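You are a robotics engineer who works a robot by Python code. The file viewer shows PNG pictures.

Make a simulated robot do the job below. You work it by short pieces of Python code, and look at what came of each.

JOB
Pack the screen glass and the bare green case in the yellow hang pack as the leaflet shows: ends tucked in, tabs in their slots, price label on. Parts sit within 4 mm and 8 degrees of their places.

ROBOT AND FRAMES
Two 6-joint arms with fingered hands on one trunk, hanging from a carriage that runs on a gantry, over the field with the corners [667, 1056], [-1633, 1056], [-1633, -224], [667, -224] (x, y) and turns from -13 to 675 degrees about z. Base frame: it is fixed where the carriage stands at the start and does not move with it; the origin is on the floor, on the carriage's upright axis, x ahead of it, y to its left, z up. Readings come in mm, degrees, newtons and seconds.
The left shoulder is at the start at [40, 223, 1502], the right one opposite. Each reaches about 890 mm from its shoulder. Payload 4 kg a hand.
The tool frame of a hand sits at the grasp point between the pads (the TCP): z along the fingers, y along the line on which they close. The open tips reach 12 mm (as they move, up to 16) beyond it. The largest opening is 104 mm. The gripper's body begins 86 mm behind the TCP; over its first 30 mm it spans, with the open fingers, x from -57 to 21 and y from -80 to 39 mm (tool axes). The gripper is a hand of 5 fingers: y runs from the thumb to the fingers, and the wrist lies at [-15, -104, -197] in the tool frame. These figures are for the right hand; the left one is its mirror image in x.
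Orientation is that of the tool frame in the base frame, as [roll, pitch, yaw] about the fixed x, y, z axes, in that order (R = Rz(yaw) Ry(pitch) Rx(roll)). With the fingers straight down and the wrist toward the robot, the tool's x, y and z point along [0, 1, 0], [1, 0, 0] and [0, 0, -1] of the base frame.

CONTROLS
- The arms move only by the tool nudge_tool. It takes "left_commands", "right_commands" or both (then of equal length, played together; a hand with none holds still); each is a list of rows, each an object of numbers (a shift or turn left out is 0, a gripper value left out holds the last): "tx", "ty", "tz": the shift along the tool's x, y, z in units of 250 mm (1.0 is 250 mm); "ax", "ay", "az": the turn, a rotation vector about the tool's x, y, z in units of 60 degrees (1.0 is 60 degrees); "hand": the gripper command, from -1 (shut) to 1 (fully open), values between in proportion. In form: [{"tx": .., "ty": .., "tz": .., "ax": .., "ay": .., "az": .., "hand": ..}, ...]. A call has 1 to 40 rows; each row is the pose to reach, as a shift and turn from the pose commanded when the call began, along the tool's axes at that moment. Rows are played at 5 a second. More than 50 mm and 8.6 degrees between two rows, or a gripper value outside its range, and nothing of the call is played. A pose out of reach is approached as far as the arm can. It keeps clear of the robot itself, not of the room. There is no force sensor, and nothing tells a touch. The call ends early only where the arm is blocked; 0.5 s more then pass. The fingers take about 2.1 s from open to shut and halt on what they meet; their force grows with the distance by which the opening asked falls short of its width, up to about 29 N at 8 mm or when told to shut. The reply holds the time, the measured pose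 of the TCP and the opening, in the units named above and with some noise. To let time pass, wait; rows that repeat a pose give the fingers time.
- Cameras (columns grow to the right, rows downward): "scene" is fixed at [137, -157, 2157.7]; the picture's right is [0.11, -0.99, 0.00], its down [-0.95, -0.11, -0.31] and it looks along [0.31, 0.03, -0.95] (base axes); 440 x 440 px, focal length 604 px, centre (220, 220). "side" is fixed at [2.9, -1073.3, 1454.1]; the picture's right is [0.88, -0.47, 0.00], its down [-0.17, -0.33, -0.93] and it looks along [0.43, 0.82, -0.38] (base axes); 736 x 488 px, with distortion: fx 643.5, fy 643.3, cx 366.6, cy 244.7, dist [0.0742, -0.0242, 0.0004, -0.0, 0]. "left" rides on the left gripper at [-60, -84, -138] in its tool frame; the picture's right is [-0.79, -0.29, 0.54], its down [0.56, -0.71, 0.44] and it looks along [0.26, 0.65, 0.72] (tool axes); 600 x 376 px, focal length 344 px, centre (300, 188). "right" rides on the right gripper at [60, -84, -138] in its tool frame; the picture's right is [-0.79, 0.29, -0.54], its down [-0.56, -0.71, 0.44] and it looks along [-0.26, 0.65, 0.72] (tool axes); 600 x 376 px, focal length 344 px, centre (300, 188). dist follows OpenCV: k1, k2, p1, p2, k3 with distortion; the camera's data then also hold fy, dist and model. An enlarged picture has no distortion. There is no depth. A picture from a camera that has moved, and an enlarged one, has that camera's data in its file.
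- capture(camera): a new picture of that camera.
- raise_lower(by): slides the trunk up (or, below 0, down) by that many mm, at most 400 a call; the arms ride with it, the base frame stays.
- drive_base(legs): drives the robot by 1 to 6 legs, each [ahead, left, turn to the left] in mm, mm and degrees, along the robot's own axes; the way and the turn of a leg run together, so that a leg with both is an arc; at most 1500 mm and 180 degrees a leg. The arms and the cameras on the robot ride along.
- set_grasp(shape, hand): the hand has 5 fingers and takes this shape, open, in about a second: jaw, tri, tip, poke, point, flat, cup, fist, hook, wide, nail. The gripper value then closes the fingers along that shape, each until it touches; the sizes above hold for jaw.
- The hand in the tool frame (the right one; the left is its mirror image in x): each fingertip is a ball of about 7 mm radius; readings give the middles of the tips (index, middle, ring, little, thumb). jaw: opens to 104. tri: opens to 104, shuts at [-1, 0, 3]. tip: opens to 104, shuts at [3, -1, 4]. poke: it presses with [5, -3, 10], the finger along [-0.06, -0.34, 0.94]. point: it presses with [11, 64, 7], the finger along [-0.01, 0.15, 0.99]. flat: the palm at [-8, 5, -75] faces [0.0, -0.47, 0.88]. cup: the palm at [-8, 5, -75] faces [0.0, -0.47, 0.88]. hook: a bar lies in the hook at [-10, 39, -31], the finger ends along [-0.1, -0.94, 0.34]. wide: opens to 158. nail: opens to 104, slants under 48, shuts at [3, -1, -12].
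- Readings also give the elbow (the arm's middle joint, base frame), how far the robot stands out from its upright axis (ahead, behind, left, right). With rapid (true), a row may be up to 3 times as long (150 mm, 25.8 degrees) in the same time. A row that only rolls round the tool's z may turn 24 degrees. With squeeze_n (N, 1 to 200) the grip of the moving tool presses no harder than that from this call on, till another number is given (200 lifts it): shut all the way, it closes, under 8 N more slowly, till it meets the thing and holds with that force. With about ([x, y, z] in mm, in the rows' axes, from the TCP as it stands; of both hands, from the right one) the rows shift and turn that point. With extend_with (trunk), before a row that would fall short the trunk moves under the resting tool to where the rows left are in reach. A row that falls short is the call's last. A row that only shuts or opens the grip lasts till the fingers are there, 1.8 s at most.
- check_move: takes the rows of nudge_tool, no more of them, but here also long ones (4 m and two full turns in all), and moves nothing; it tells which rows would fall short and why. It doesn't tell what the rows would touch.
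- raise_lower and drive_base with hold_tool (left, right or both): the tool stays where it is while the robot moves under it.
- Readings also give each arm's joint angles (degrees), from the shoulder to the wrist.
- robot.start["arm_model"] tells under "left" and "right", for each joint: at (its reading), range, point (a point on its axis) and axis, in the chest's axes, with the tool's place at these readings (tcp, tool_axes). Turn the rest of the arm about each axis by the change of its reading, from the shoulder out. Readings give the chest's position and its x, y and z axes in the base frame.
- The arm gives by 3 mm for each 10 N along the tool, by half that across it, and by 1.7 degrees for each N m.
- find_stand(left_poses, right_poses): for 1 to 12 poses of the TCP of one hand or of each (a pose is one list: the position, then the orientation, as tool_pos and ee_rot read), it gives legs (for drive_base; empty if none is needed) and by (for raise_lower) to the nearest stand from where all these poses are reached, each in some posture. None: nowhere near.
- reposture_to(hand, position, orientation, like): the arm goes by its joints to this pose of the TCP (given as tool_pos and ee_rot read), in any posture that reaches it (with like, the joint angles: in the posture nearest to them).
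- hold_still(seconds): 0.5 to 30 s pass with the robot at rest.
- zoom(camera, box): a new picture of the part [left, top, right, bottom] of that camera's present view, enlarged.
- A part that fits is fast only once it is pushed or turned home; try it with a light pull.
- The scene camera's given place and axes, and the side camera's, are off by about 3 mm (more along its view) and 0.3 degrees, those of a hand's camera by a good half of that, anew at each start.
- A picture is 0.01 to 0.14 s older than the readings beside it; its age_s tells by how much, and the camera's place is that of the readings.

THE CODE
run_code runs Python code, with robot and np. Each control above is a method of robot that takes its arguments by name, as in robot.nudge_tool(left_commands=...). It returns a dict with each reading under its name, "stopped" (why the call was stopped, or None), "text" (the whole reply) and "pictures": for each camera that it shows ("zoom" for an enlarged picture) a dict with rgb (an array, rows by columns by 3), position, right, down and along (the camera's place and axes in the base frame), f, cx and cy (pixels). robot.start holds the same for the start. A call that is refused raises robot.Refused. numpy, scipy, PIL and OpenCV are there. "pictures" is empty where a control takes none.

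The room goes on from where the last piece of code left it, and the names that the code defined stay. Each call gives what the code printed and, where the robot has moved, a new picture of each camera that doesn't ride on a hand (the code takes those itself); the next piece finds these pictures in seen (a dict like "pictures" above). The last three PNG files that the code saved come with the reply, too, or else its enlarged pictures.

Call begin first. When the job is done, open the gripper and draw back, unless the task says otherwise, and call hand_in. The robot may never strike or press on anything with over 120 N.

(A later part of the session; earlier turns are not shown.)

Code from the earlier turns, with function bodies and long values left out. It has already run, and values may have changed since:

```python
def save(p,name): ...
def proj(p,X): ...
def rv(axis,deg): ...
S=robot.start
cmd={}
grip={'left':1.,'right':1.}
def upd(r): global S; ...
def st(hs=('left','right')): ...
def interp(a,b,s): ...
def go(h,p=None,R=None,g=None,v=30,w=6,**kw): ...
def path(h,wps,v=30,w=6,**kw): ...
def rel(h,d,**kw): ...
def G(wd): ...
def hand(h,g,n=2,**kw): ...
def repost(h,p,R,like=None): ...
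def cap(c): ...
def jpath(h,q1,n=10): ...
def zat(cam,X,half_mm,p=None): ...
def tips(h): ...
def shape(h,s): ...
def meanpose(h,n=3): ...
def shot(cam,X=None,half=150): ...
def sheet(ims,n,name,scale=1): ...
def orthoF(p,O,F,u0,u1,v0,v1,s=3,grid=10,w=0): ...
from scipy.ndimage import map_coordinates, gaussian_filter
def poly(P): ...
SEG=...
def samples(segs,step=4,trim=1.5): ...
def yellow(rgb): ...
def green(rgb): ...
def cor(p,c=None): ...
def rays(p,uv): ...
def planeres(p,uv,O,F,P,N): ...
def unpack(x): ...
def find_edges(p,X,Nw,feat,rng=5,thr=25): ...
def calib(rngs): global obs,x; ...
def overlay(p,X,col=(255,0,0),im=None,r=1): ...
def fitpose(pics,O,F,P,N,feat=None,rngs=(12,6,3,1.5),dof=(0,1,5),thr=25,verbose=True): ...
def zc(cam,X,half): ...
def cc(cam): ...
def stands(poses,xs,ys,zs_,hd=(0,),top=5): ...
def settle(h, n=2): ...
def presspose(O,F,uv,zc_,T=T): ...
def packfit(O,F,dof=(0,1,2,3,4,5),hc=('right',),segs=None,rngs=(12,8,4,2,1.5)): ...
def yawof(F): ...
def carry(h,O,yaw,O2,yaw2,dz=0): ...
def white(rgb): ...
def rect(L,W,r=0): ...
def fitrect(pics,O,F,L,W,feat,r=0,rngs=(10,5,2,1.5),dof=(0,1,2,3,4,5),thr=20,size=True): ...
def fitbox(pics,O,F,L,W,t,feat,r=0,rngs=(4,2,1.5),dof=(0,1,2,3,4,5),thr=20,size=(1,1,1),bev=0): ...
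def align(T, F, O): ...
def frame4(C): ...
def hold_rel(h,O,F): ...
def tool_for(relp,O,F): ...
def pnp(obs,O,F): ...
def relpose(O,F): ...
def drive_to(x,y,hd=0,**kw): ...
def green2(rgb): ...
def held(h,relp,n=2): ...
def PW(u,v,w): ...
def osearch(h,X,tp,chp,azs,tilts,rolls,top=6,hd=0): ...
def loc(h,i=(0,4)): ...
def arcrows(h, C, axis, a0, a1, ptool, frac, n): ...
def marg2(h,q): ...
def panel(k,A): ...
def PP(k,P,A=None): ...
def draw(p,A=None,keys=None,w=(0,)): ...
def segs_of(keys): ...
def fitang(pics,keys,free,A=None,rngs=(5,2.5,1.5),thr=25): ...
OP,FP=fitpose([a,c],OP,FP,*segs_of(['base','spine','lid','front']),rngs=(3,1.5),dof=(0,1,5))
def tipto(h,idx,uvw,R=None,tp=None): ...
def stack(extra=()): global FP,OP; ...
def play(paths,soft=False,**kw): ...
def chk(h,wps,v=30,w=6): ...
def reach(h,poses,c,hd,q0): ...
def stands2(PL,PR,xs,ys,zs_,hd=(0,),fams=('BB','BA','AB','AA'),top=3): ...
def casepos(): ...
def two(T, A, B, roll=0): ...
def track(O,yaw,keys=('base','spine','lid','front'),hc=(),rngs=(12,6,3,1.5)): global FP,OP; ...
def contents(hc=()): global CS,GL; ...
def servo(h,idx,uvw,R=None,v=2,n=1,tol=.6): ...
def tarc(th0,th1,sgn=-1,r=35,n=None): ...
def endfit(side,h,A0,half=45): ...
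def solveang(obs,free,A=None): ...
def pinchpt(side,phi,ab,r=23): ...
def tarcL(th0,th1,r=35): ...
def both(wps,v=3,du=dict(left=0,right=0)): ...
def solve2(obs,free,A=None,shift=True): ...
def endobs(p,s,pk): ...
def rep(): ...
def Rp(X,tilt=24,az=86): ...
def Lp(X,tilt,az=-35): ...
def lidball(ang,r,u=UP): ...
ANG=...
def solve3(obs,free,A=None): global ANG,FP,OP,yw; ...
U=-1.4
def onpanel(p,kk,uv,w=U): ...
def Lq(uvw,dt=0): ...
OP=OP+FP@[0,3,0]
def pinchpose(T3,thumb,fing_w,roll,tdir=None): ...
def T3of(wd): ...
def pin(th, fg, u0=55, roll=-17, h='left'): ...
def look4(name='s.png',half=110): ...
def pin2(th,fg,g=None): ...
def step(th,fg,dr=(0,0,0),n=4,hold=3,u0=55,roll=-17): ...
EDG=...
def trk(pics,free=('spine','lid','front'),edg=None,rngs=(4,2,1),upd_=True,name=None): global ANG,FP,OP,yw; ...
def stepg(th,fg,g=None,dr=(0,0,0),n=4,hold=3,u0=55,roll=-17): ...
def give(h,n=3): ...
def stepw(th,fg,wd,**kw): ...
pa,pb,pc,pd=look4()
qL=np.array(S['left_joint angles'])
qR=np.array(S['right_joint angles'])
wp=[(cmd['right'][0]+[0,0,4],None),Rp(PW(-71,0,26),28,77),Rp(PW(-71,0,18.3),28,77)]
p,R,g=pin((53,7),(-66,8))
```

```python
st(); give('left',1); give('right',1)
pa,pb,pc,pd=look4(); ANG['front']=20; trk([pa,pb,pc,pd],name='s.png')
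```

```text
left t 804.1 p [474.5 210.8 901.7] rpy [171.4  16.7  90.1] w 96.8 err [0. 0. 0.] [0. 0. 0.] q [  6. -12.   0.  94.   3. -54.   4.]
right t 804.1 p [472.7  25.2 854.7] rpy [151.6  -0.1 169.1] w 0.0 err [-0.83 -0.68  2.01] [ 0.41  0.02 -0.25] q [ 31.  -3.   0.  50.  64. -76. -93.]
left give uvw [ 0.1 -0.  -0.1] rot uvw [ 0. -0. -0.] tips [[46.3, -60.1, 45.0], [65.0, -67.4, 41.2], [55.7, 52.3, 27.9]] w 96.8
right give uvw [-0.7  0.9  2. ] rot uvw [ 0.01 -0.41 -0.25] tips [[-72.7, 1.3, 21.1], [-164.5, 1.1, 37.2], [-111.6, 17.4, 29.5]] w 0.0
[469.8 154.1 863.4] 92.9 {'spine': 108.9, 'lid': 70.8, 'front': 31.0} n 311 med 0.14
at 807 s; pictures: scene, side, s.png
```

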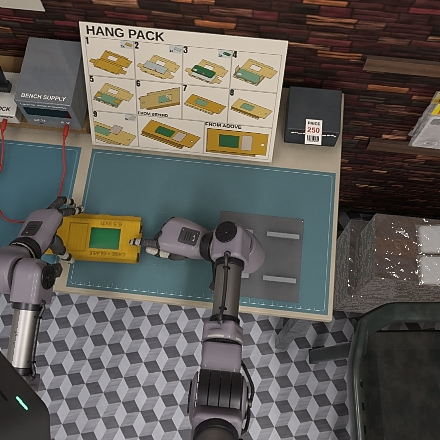

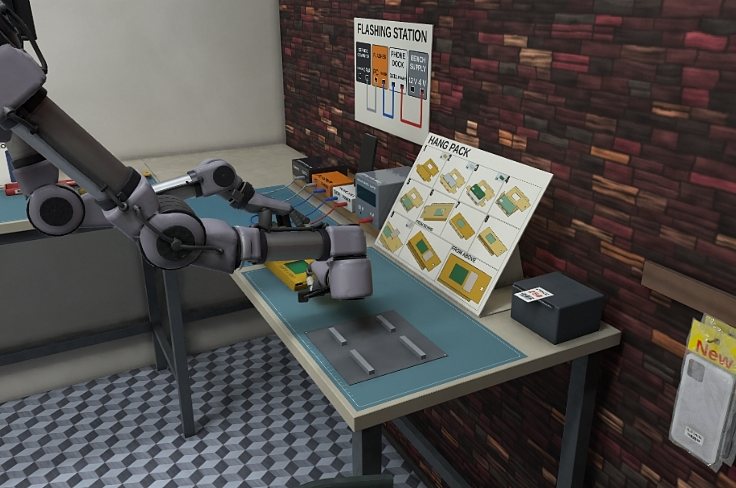

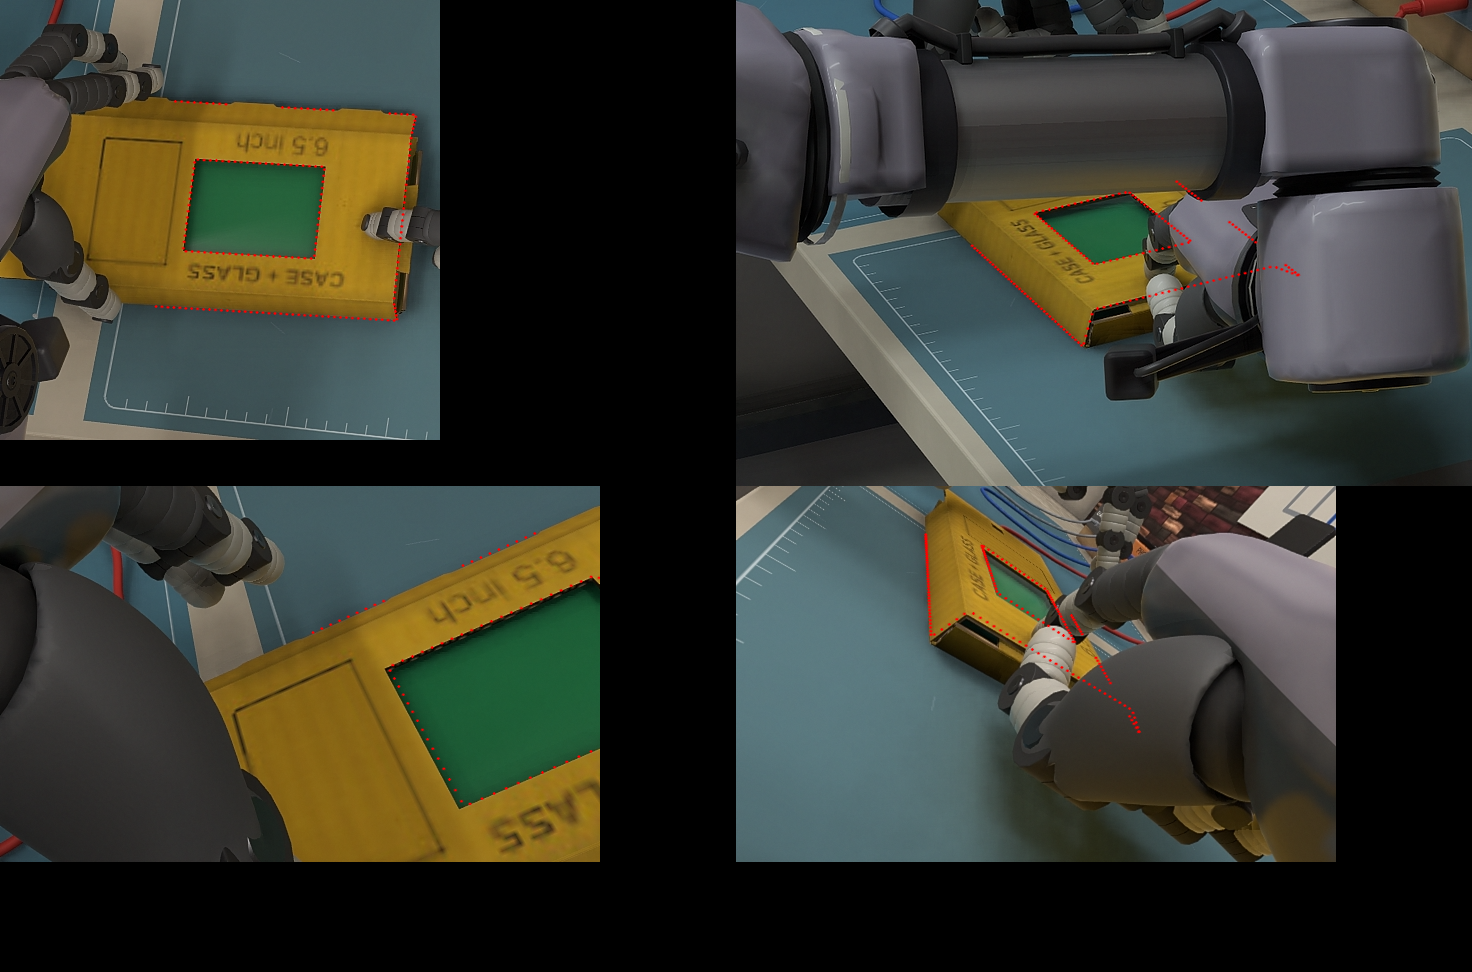

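```python
drive_to(-70,-3,0,hold_tool='both'); st(); give('left',1); give('right',1)
pa,pb,pc,pd=look4(); trk([pa,pb,pc],name='s.png')
```

```text
base [-70.2, -3.9, -1.0] [-70.2, -3.8, 1390.9]
left t 811.7 p [474.  209.4 902.1] rpy [171.4  16.7  90.1] w 96.8 err [0. 0. 0.] [0. 0. 0.] q [  4.   0.   0.  98.  13. -55.   5.]
right t 811.7 p [473.   23.  853.6] rpy [151.6   0.  169.1] w 96.0 err [0. 0. 0.] [0. 0. 0.] q [ 29. -10.   0.  52.  58. -72. -91.]
left give uvw [-0.4  0.   0. ] rot uvw [ 0. -0. -0.] tips [[42.3, -61.3, 46.2], [62.4, -68.1, 41.7], [54.3, 51.7, 28.4]] w 96.8
right give uvw [-0.2 -0.2  0.4] rot uvw [ 0.05  0.19 -0.1 ] tips [[-75.3, 0.7, 19.6], [-166.7, 1.8, 36.6], [-113.5, 17.5, 28.8]] w 96.0
[470.1 152.7 863.4] 93.2 {'spine': 108.2, 'lid': 71.5, 'front': 29.2} n 280 med 0.18
at 813 s; pictures: scene, side, s.png
```

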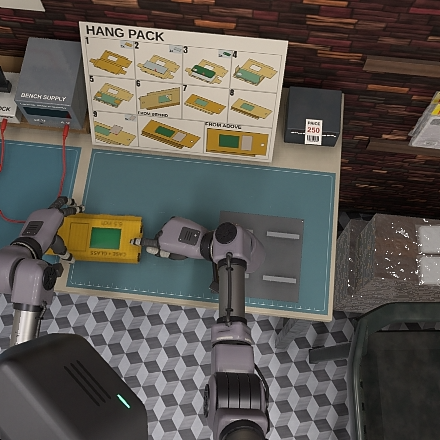

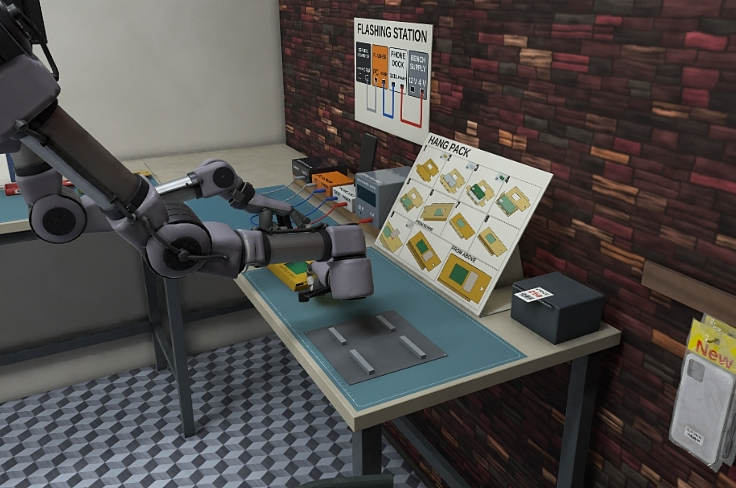

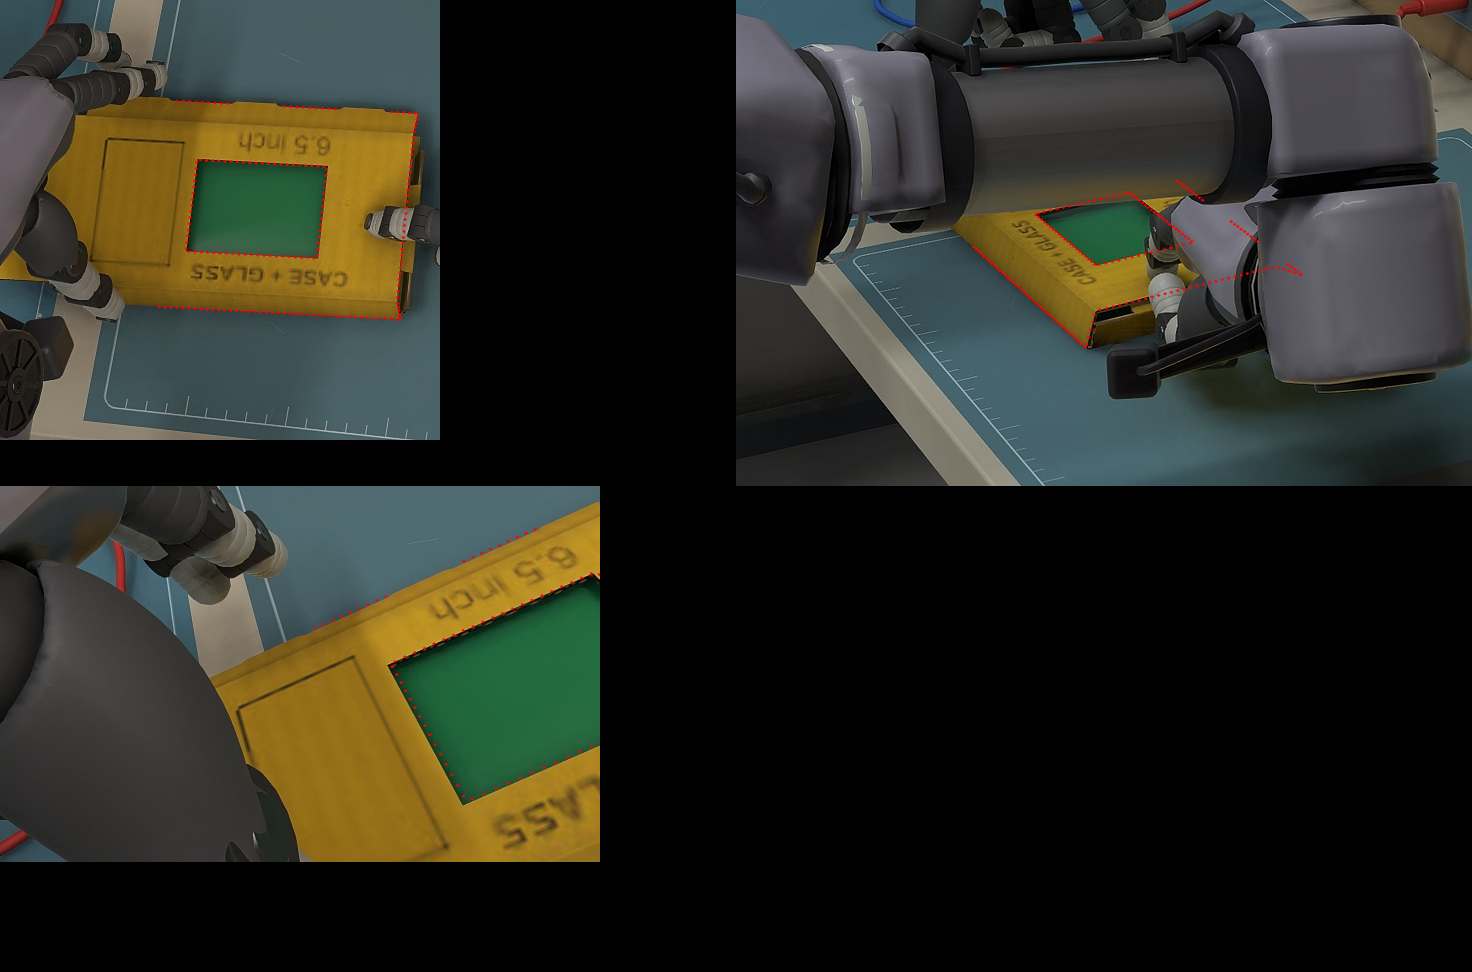

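```python
RO=-1
w1=pin((53,26),(-63.5,36),55,RO); w2=pin((52,7),(-63.5,18),55,RO); w3=pin((50,5),(-62,4),55,RO)
print(w1[2],w2[2],w3[2]); print(chk('left',[w1,w2,w3]))
path('left',[w1[:2]],v=8,w=4); hand('left',w2[2],4); path('left',[w2[:2]],v=4,w=2); hand('left',w2[2],1); give('left',1)
stepg((51,5),(-62.5,8),w2[2],roll=RO,n=6,hold=2); give('left',1)
pa,pb,pc,pd=look4(); ANG['front']=40; trk([pa,pb],name='s.png'); save(pc,'c.png')
```

```text
0.9546876082069486 0.9373007657383781 0.8596733903665081
left margin 1.8 end q [  9.  -8.   0.  88. -10. -59.   5.]
True
left give uvw [ 0.1 -1.6  2.5] rot uvw [ 0.04 -0.01  0.01] tips [[45.0, -61.5, 18.8], [65.5, -65.2, 22.1], [54.8, 50.4, 10.0]] w 95.0
wd 100.7 94.1 [[43.7, -63.8, 10.5], [65.1, -64.1, 8.4], [54.5, 51.8, 5.9]] R [[-73.4, 1.6, 20.7]] err [-0.3 -0.3  0.9]
left give uvw [-0.3 -0.2  0.8] rot uvw [-0.47  0.09 -0.06] tips [[43.7, -63.7, 10.4], [65.2, -64.0, 8.3], [54.5, 51.9, 5.8]] w 94.1
[470.  152.3 863.4] 93.4 {'spine': 108.6, 'lid': 71.9, 'front': 33.6} n 251 med 0.17
at 823 s; pictures: scene, side, s.png, c.png
```

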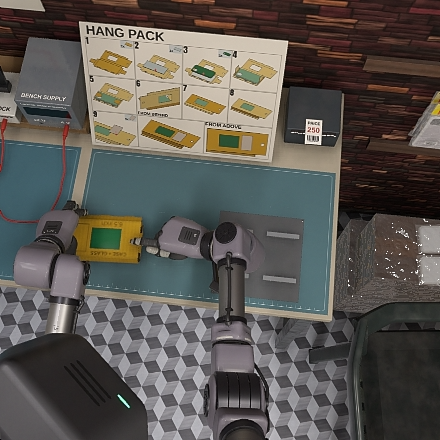

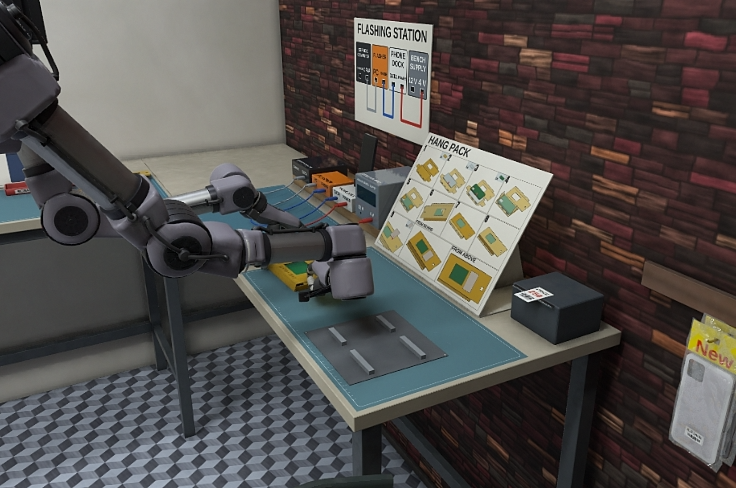

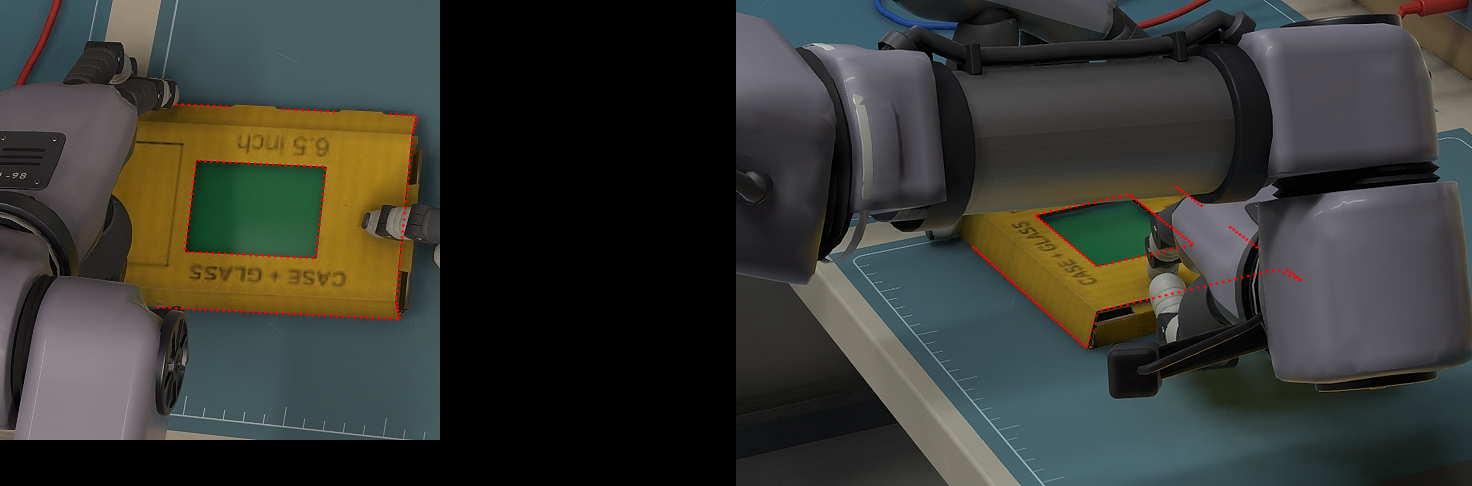

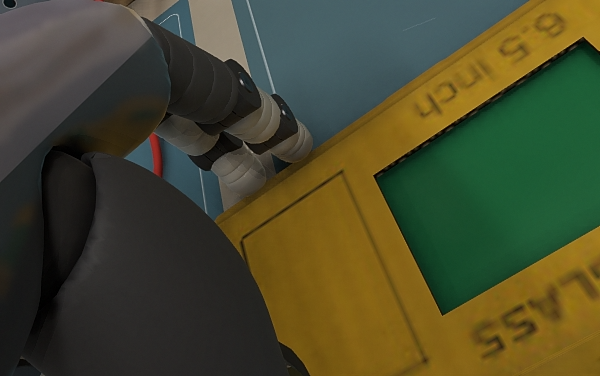

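```python
stepw((49,4.5),(-58,3),92,roll=RO,n=5,hold=3); give('left',1)
def flapang(pa):
    # flap angle from its outline in the scene picture
    best=[]
    for a in np.arange(10,75,1.):
        A=dict(ANG,front=a); P,n=samples(SEG['front'][2:5],3,3); X=PP('front',P+[0,0,U],A); X2=X-FP[:,1]*.8; X1=X+FP[:,1]*.8
        f=gaussian_filter(yellow(pa['rgb']),.6); g=lambda X:map_coordinates(f,proj(pa,X)[:,::-1].T-.5,order=1)
        best.append((np.median(g(X1)-g(X2)),a))
    return max(best)
pa,pb,pc,pd=look4(); trk([pa,pb],free=('spine','lid'),edg=[e for e in EDG if e[0]!='front']); print(flapang(pa)); ANG['front']=flapang(pa)[1]
za=zc('scene',PW(-40,-45,10),50); sheet([pa['rgb'],za['rgb'],pc['rgb']],3,'s.png')
```

```text
wd 92.0 96.3 [[43.9, -56.9, 4.3], [64.6, -59.0, 5.5], [54.3, 51.8, 4.8]] R [[-70.5, 0.9, 19.6]] err [-0.5  0.2  1.4]
left give uvw [-0.7  0.1  1.4] rot uvw [-0.53 -0.1  -0.01] tips [[43.8, -57.0, 4.3], [64.5, -59.1, 5.5], [54.1, 51.7, 4.8]] w 96.3
[467.5 151.3 863.4] 94.3 {'spine': 108.5, 'lid': 72.2} n 223 med 0.19
(np.float64(61.13332242266027), np.float64(51.0))
at 827 s; pictures: scene, side, s.png
```

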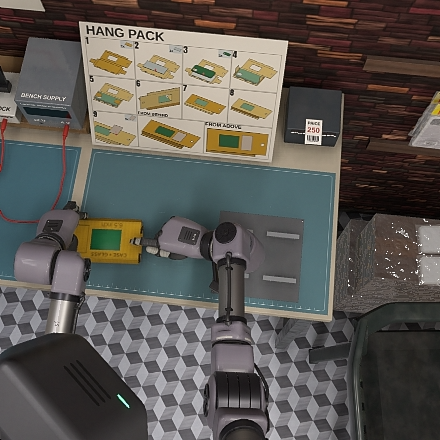

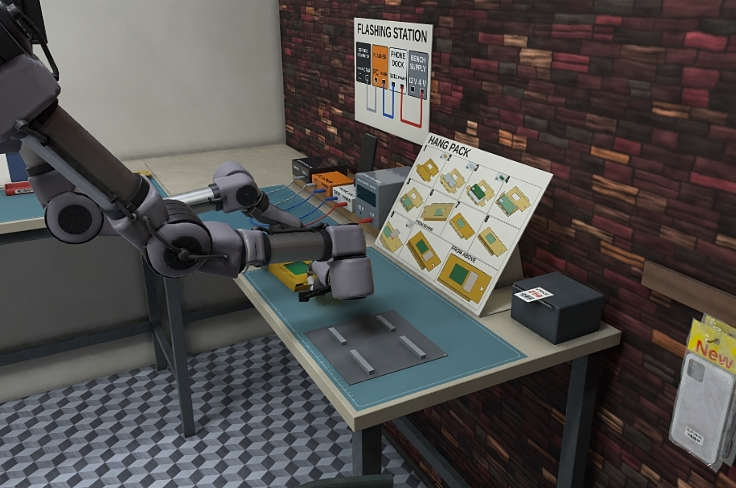

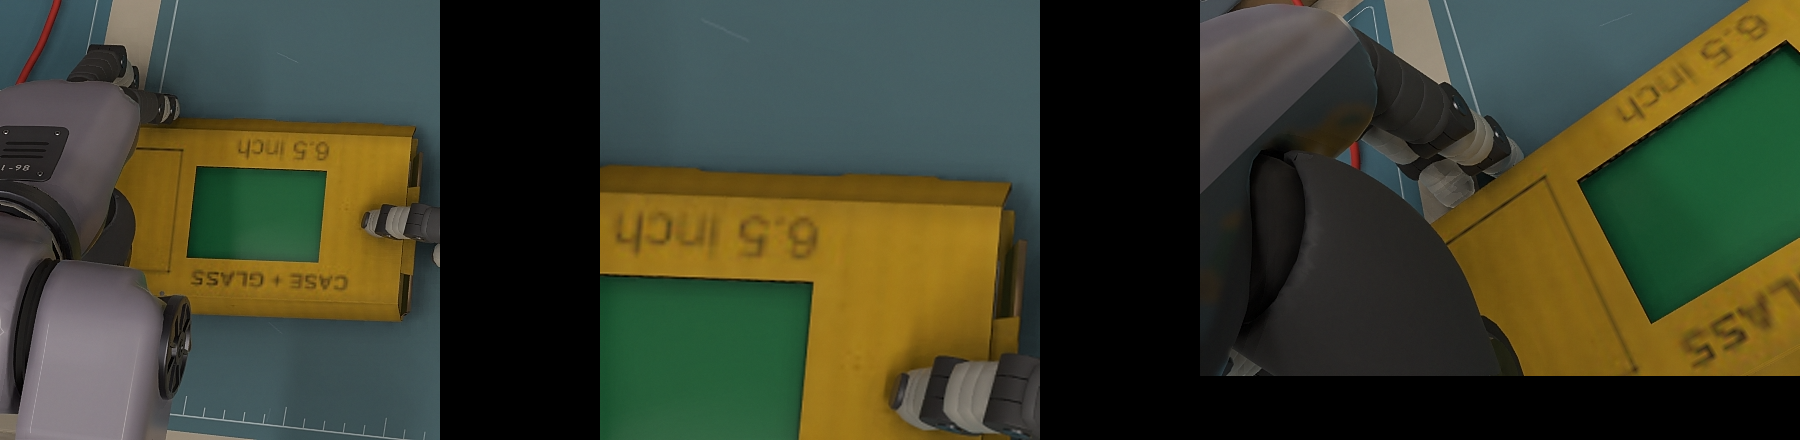

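```python
print(loc('left',(0,1,4)))
stepw((48.3,5),(-55,7.5),82,roll=RO,dr=(0,0,2.5),n=6,hold=4); give('left',1); give('right',1)
def state(name='s.png'):
    global pa,pb,pc,pd
    pa,pb,pc,pd=look4(); trk([pa,pb],free=('spine','lid'),edg=[e for e in EDG if e[0]!='front']); fa=flapang(pa); print('flap',fa); ANG['front']=fa[1]
    print('hinge',((PP('lid',[[0,145.6,-.7]])-OP)@FP).round(1),'tab',((PP('front',[[0,162.9,-.7]])-OP)@FP).round(1),loc('left',(0,1,4)).round(1).tolist())
    za=zc('scene',PW(-65,-40,10),35); zb=zc('side',PW(-75,25,10),40); sheet([pa['rgb'],za['rgb'],pc['rgb'],zb['rgb']],2,name)
state()
```

```text
[[ 43.82 -60.19   4.31]
 [ 64.41 -62.61   5.51]
 [ 55.68  48.4    4.81]]
wd 82.0 90.7 [[45.5, -55.4, 9.1], [65.5, -57.1, 9.0], [54.8, 51.9, 6.3]] R [[-70.5, -0.2, 23.7]] err [0.2 0.9 0.9]
left give uvw [0.2 0.9 0.9] rot uvw [0.1  0.09 0.2 ] tips [[45.5, -55.4, 9.1], [65.5, -57.1, 9.0], [54.8, 51.9, 6.3]] w 90.7
right give uvw [ 0.8 -0.4  1.4] rot uvw [0.08 0.29 0.1 ] tips [[-70.6, -0.2, 23.7], [-162.9, 2.8, 40.2], [-109.5, 17.4, 32.2]] w 95.9
[464.7 149.9 863.4] 95.5 {'spine': 104.1, 'lid': 76.5} n 200 med 0.1
flap (np.float64(68.91778842348332), np.float64(46.0))
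hinge [[  0.  -47.3  14.4]] tab [[  0.  -59.2   1.8]] [[45.4, -59.3, 9.1], [65.3, -61.4, 9.0], [57.1, 47.8, 6.3]]
at 830 s; pictures: scene, side, s.png
```

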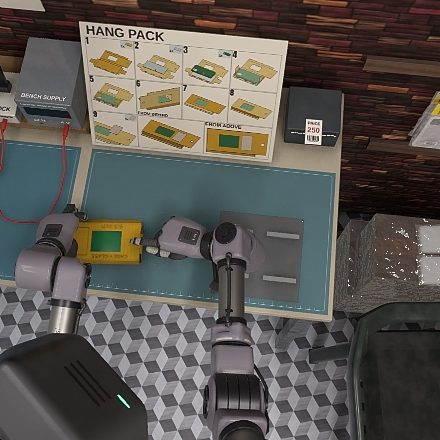

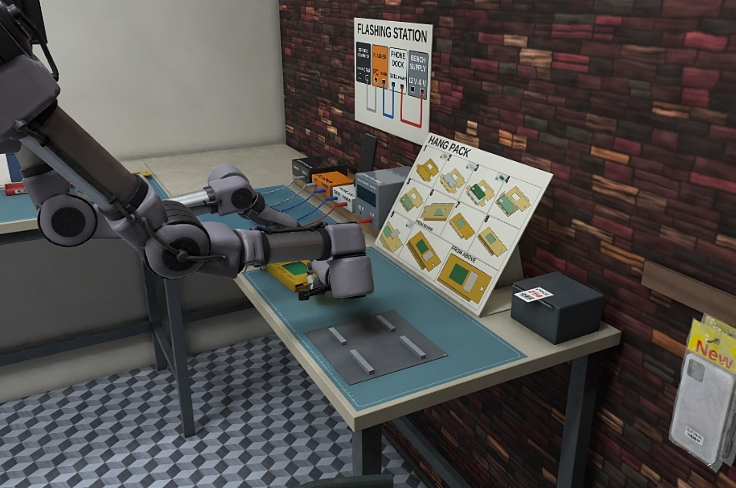

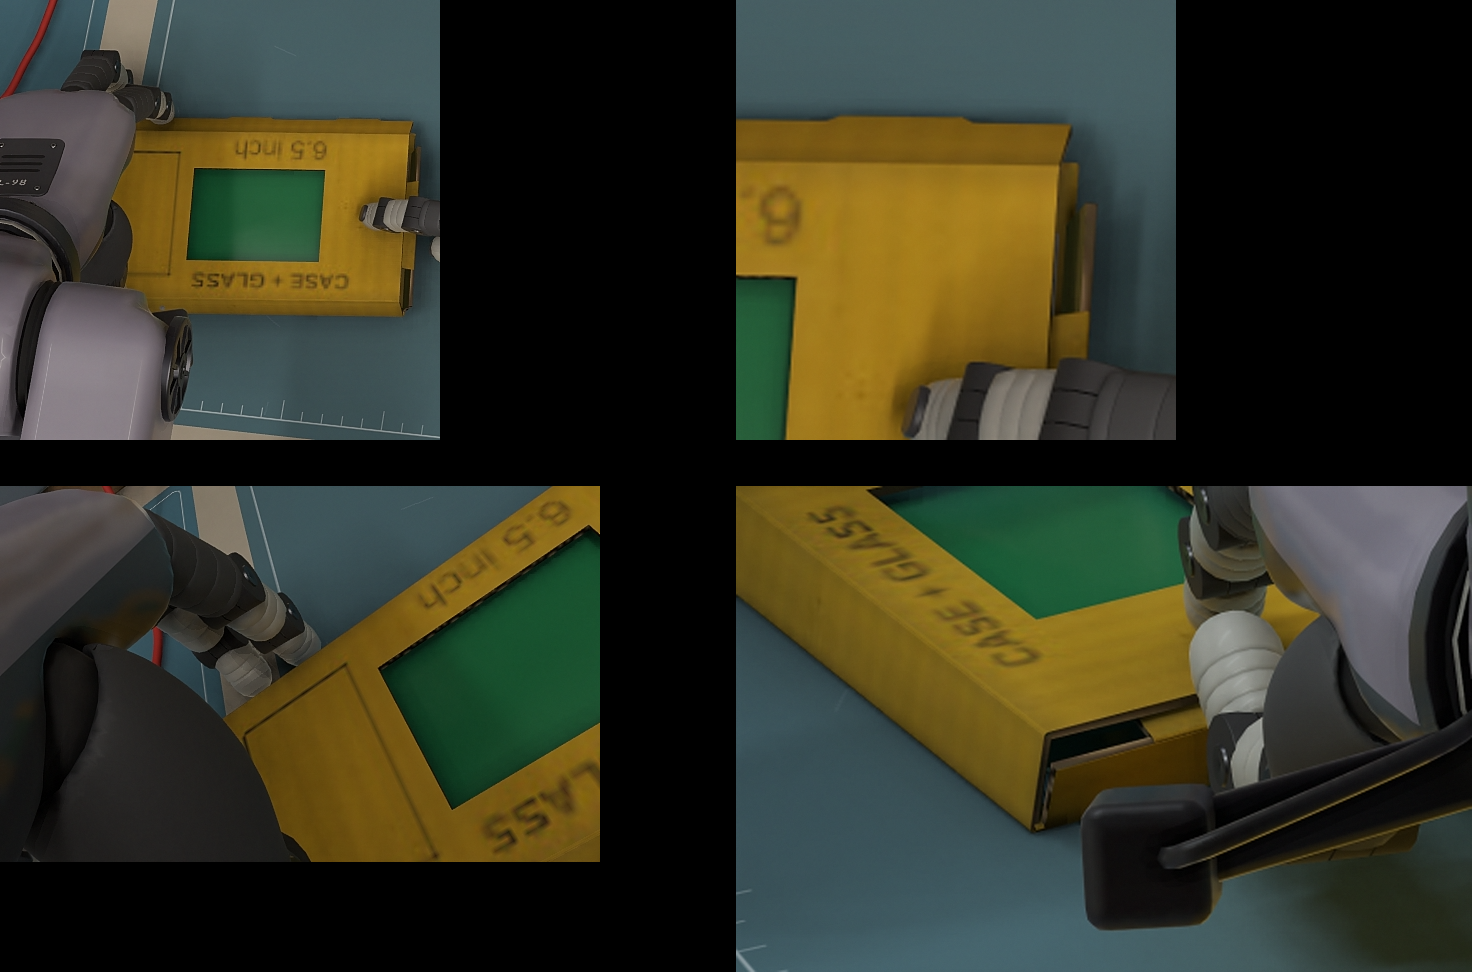

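```python
p,R,g=pin((48.0,5.5),(-58,5),55,RO); c=cmd['left']
play({'left':[(*interp(c,(p,R),(k+1)/3),grip['left']) for k in range(3)]})
r=upd(robot.nudge_tool(left_commands=[dict(hand=-1)]*6,squeeze_n=200)); grip['left']=-1; print(r['text'][:300])
give('left',2); state()
```

```text
t: 832.8
left_tool_pos: [464.2, 203.7, 873.7]
left_ee_rot: [178.7, 1.1, 95.7]
left_grip_width: 93.4
left_shape: tri
left_fingertips: [[-9.7, 53.5, 4.4], [10.0, 54.4, 3.4], [25.1, -7.7, -59.1], [42.3, -10.4, -63.8], [-1.3, -54.2, 2.7]]
left_joint angles: [7.1, -9.6, 0.0, 89.3, -13.3, -58.3, 7.9]
left
left give uvw [-0.9 -0.3  2.7] rot uvw [-0.59  0.1   0.01] tips [[45.4, -57.4, 8.7], [64.3, -60.1, 8.8], [54.2, 48.9, 7.6]] w 92.4
[465.9 148.2 863.4] 96.5 {'spine': 102.6, 'lid': 78.3} n 189 med 0.07
flap (np.float64(66.39859987348217), np.float64(49.0))
hinge [[  0.  -46.9  14. ]] tab [[  0.  -58.    0.8]] [[46.1, -57.2, 8.7], [65.0, -60.1, 8.8], [56.8, 49.0, 7.6]]
at 834 s; pictures: scene, side, s.png
```

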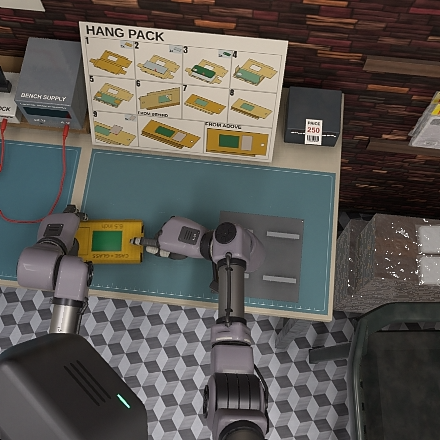

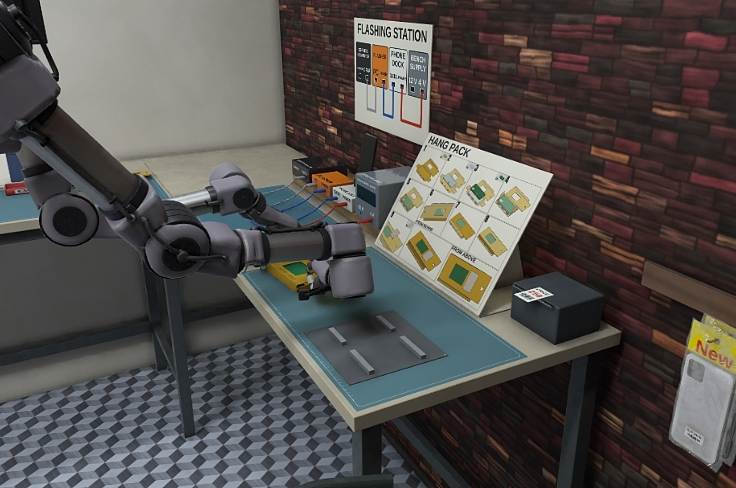

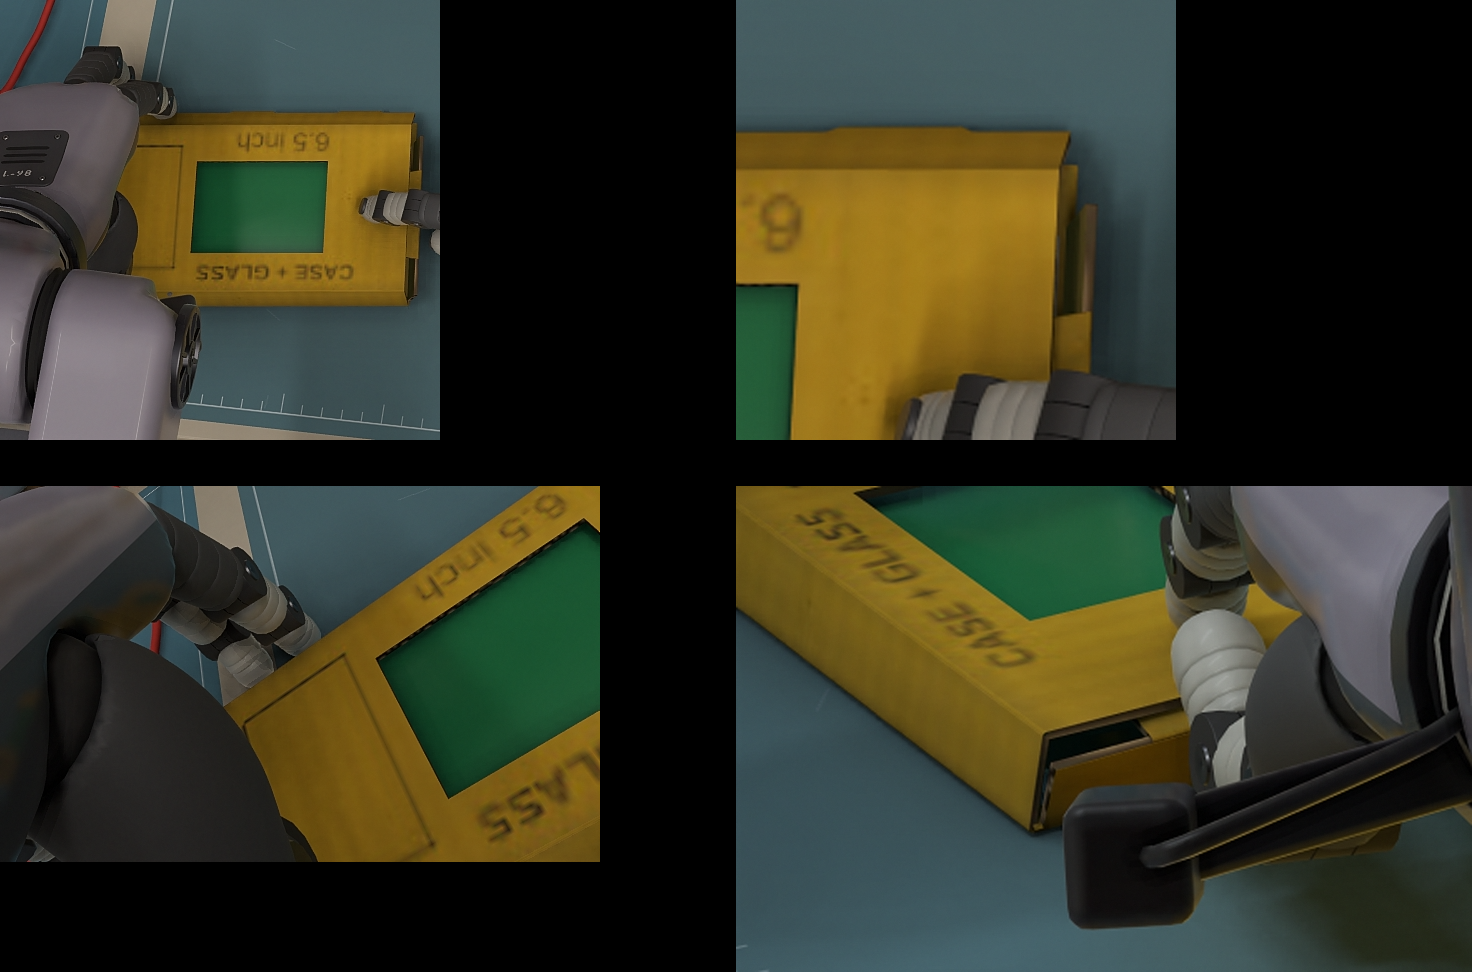

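```python
p,R,g=pin((49.5,6),(-69,6),55,RO); c=cmd['left']
R=rv([0,0,1],-1.5)@R
play({'left':[(*c,1)]*1+[(*interp(c,(p,R),(k+1)/3),1) for k in range(3)]+[(p,R,1)]*3})
give('left',1); give('right',1); state()
```

```text
left give uvw [-1.8 -0.3  1.1] rot uvw [-0.21  0.2  -0.04] tips [[40.6, -67.3, 8.3], [62.1, -70.0, 6.4], [55.1, 50.7, 7.8]] w 99.5
right give uvw [ 0.8 -0.4  1.4] rot uvw [0.09 0.29 0.1 ] tips [[-67.7, 0.7, 23.7], [-159.8, 7.3, 40.2], [-105.9, 19.8, 32.2]] w 95.9
[466.3 146.3 863.4] 97.2 {'spine': 106.6, 'lid': 72.6} n 195 med 0.09
flap (np.float64(78.95548330546137), np.float64(36.0))
hinge [[ -0.  -48.   16.4]] tab [[ -0.  -62.1   6.4]] [[41.8, -67.6, 8.3], [63.2, -70.5, 6.4], [57.9, 49.3, 7.2]]
at 841 s; pictures: scene, side, s.png
```

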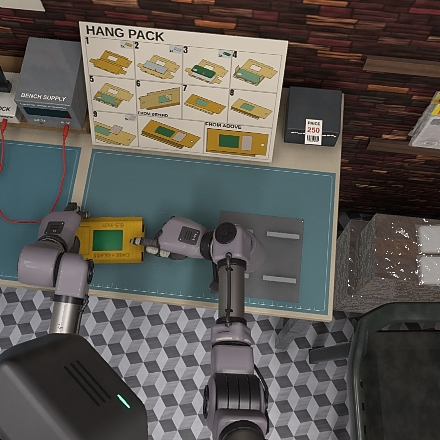

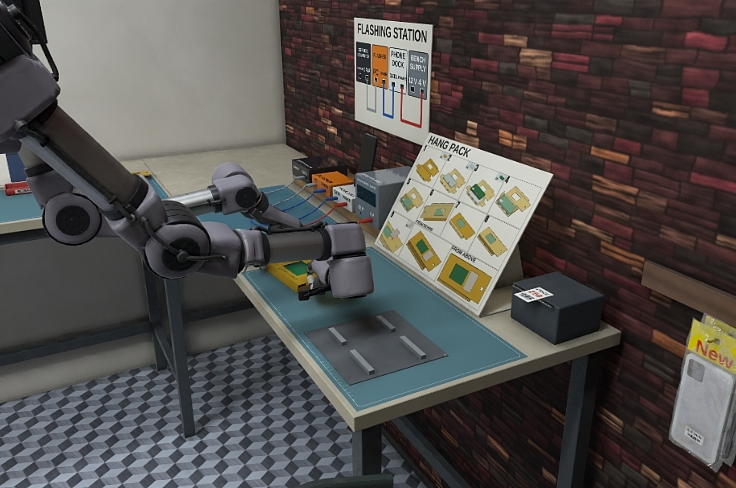

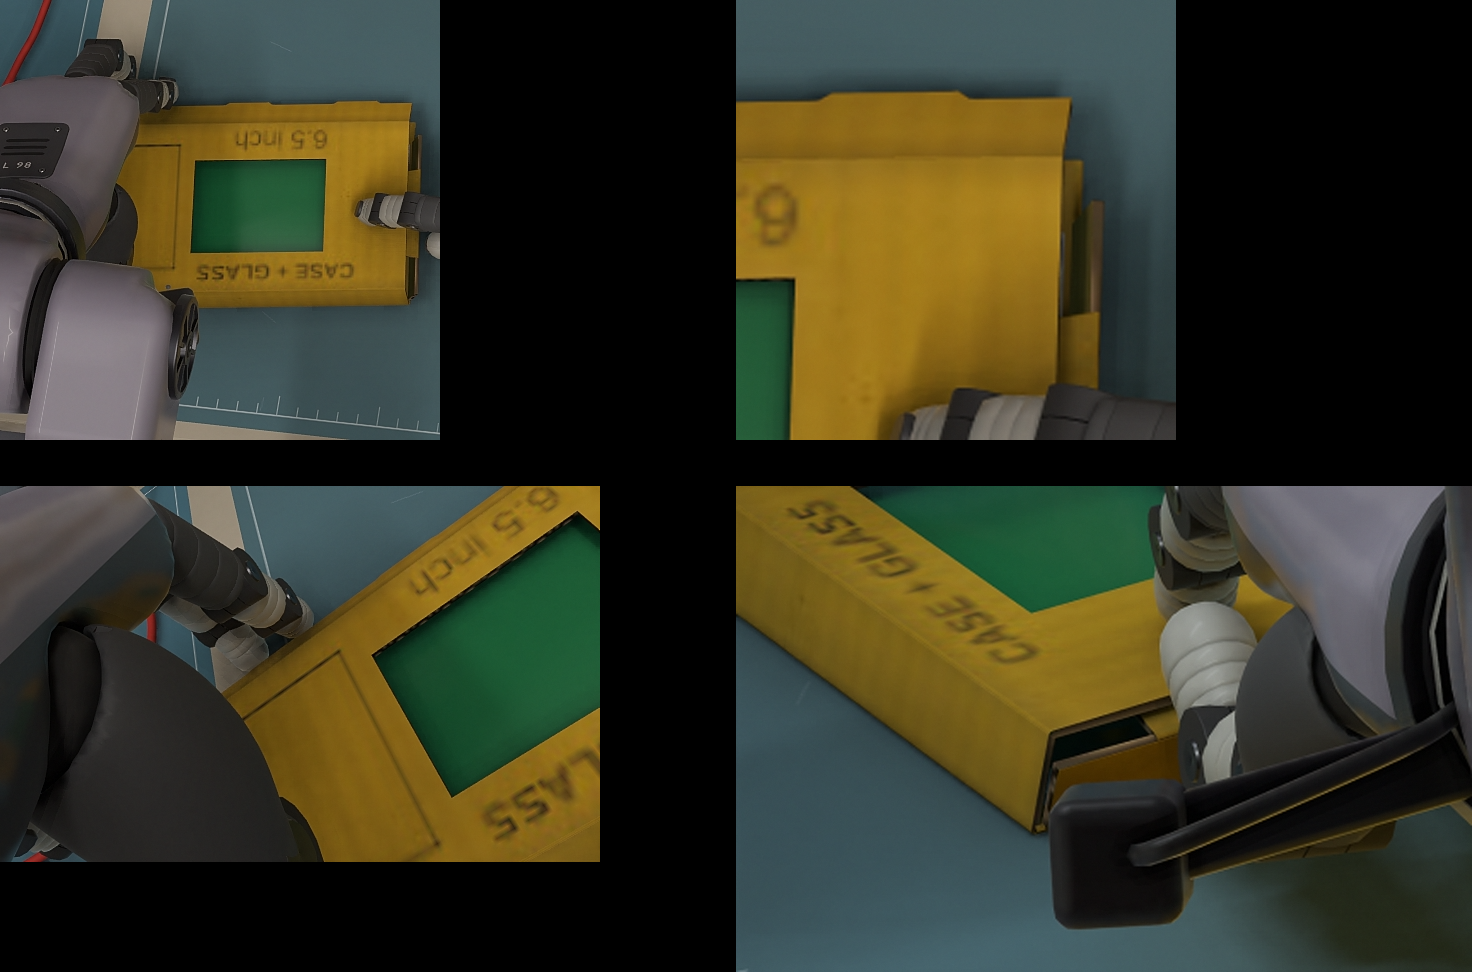

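```python
play({'left':[(cmd['left'][0]+FP@np.array([2.5,0,-1.5])*(k+1)/2,cmd['left'][1],None) for k in range(2)],'right':[(cmd['right'][0]+np.array([0,0,.75*(k+1)]),cmd['right'][1],None) for k in range(2)]})
hand('left',G(96),4); give('left',1)
rel('right',[0,0,6],v=3)
stepw((49,4.5),(-61,4.5),88,roll=RO,u0=57,n=3,hold=4); give('left',1); state()
```

```text
left give uvw [-2.  -0.2  1.2] rot uvw [-0.21  0.21 -0.04] tips [[45.2, -64.6, 5.1], [65.8, -65.2, 5.8], [59.2, 45.7, 5.7]] w 97.2
wd 88.0 93.6 [[45.3, -58.7, 6.8], [66.1, -59.8, 7.0], [55.7, 48.0, 6.1]] R [[-65.5, -0.6, 31.1]] err [-1.4 -0.2  2.6]
left give uvw [-1.4 -0.2  2.5] rot uvw [-0.15  0.1   0.03] tips [[45.2, -58.7, 6.7], [66.0, -59.8, 6.9], [55.8, 48.0, 6.0]] w 92.3
[465.6 145.3 863.4] 99.3 {'spine': 107.4, 'lid': 73.1} n 224 med 0.17
flap (np.float64(62.70366811503423), np.float64(50.0))
hinge [[ -0.  -48.2  14.4]] tab [[ -0.  -59.2   1.1]] [[43.9, -61.3, 6.7], [64.7, -63.2, 6.9], [58.5, 45.0, 6.0]]
at 847 s; pictures: scene, side, s.png
```

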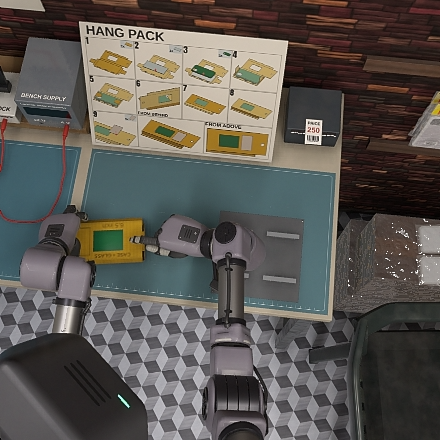

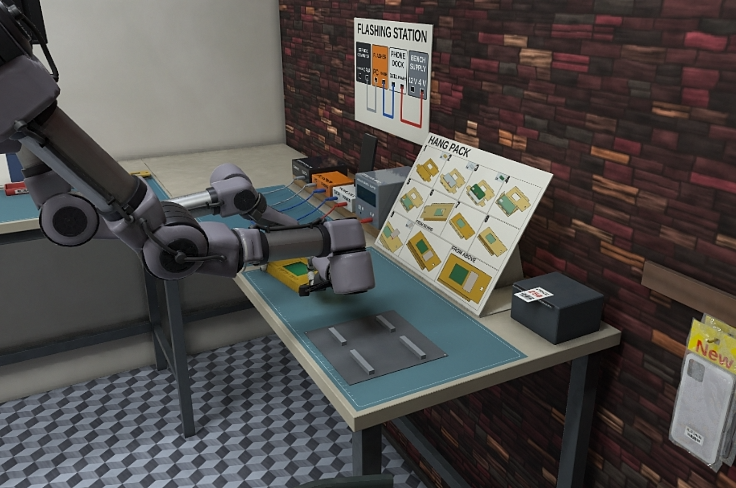

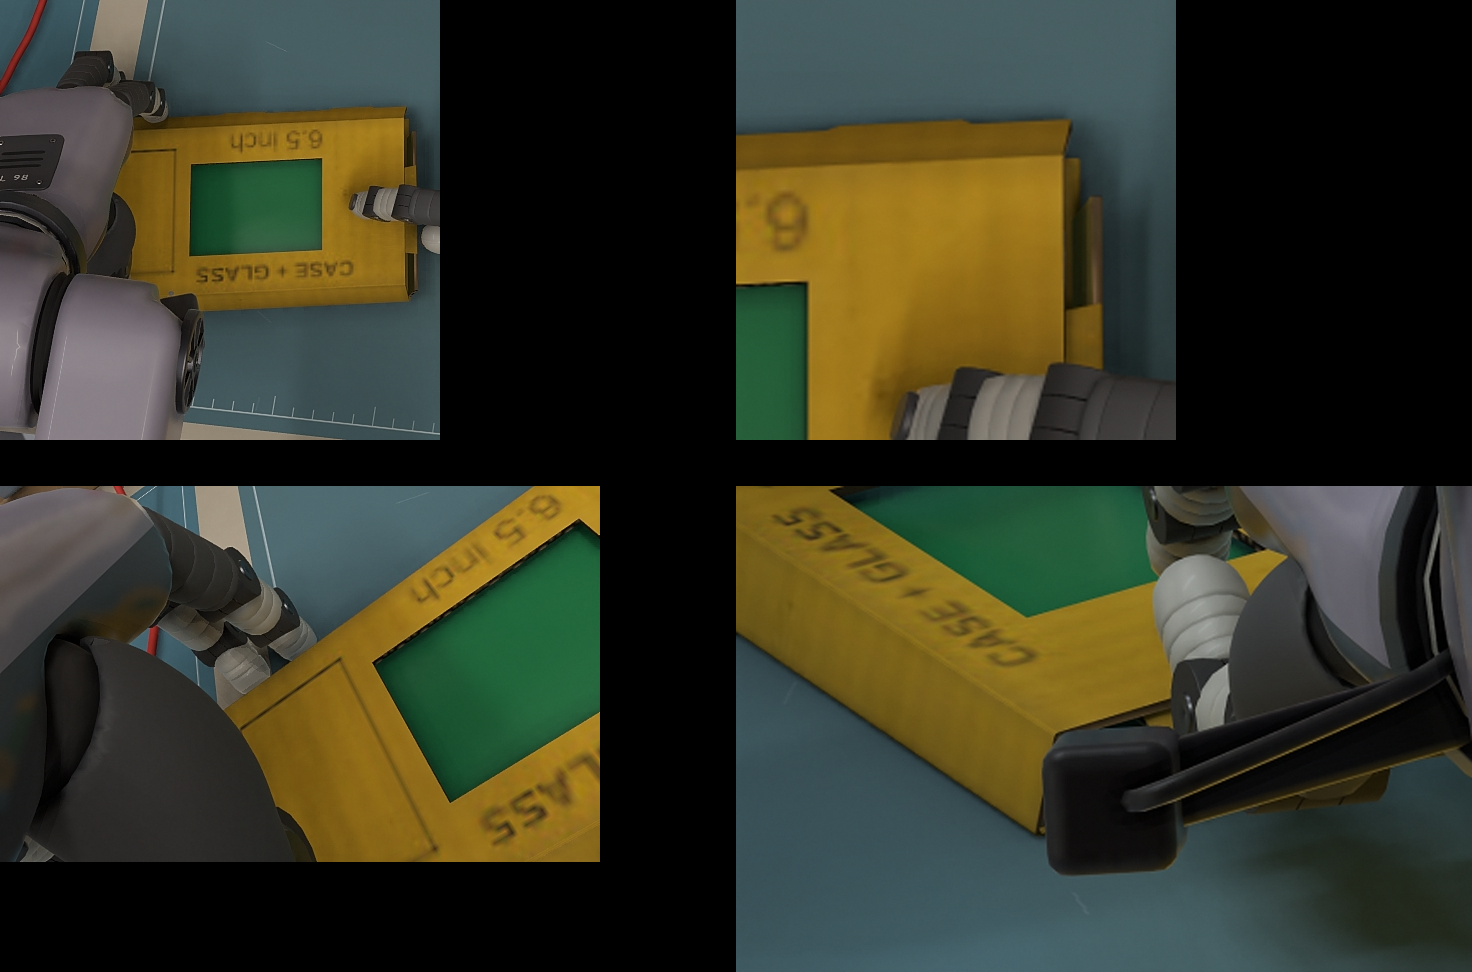

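```python
rel('right',[0,0,-4.5],v=3)
p,R,g=pin((47.0,6.5),(-72,6.5),57,RO); c=cmd['left']; R=rv([0,0,1],-1.5)@R
play({'left':[(*c,1)]*1+[(*interp(c,(p,R),(k+1)/3),1) for k in range(3)]+[(p,R,1)]*3})
give('left',1); give('right',1); state()
```

```text
left give uvw [-1.7  0.9 -0.9] rot uvw [-0.11  0.2  -0.15] tips [[42.8, -67.8, 6.3], [63.7, -69.9, 4.3], [57.1, 46.0, 6.8]] w 99.0
right give uvw [ 1.3 -0.1  0.9] rot uvw [0.2  0.25 0.1 ] tips [[-64.2, 3.5, 26.2], [-155.9, 14.5, 42.6], [-101.4, 24.4, 34.8]] w 95.9
[468.5 144.8 863.4] 100.0 {'spine': 107.9, 'lid': 71.9} n 220 med 0.22
flap (np.float64(78.04391382354923), np.float64(37.0))
hinge [[  0.  -48.4  15.2]] tab [[ -0.  -62.2   4.8]] [[41.7, -67.2, 6.1], [64.2, -68.1, 6.3], [58.8, 48.8, 6.5]]
at 852 s; pictures: scene, side, s.png
```

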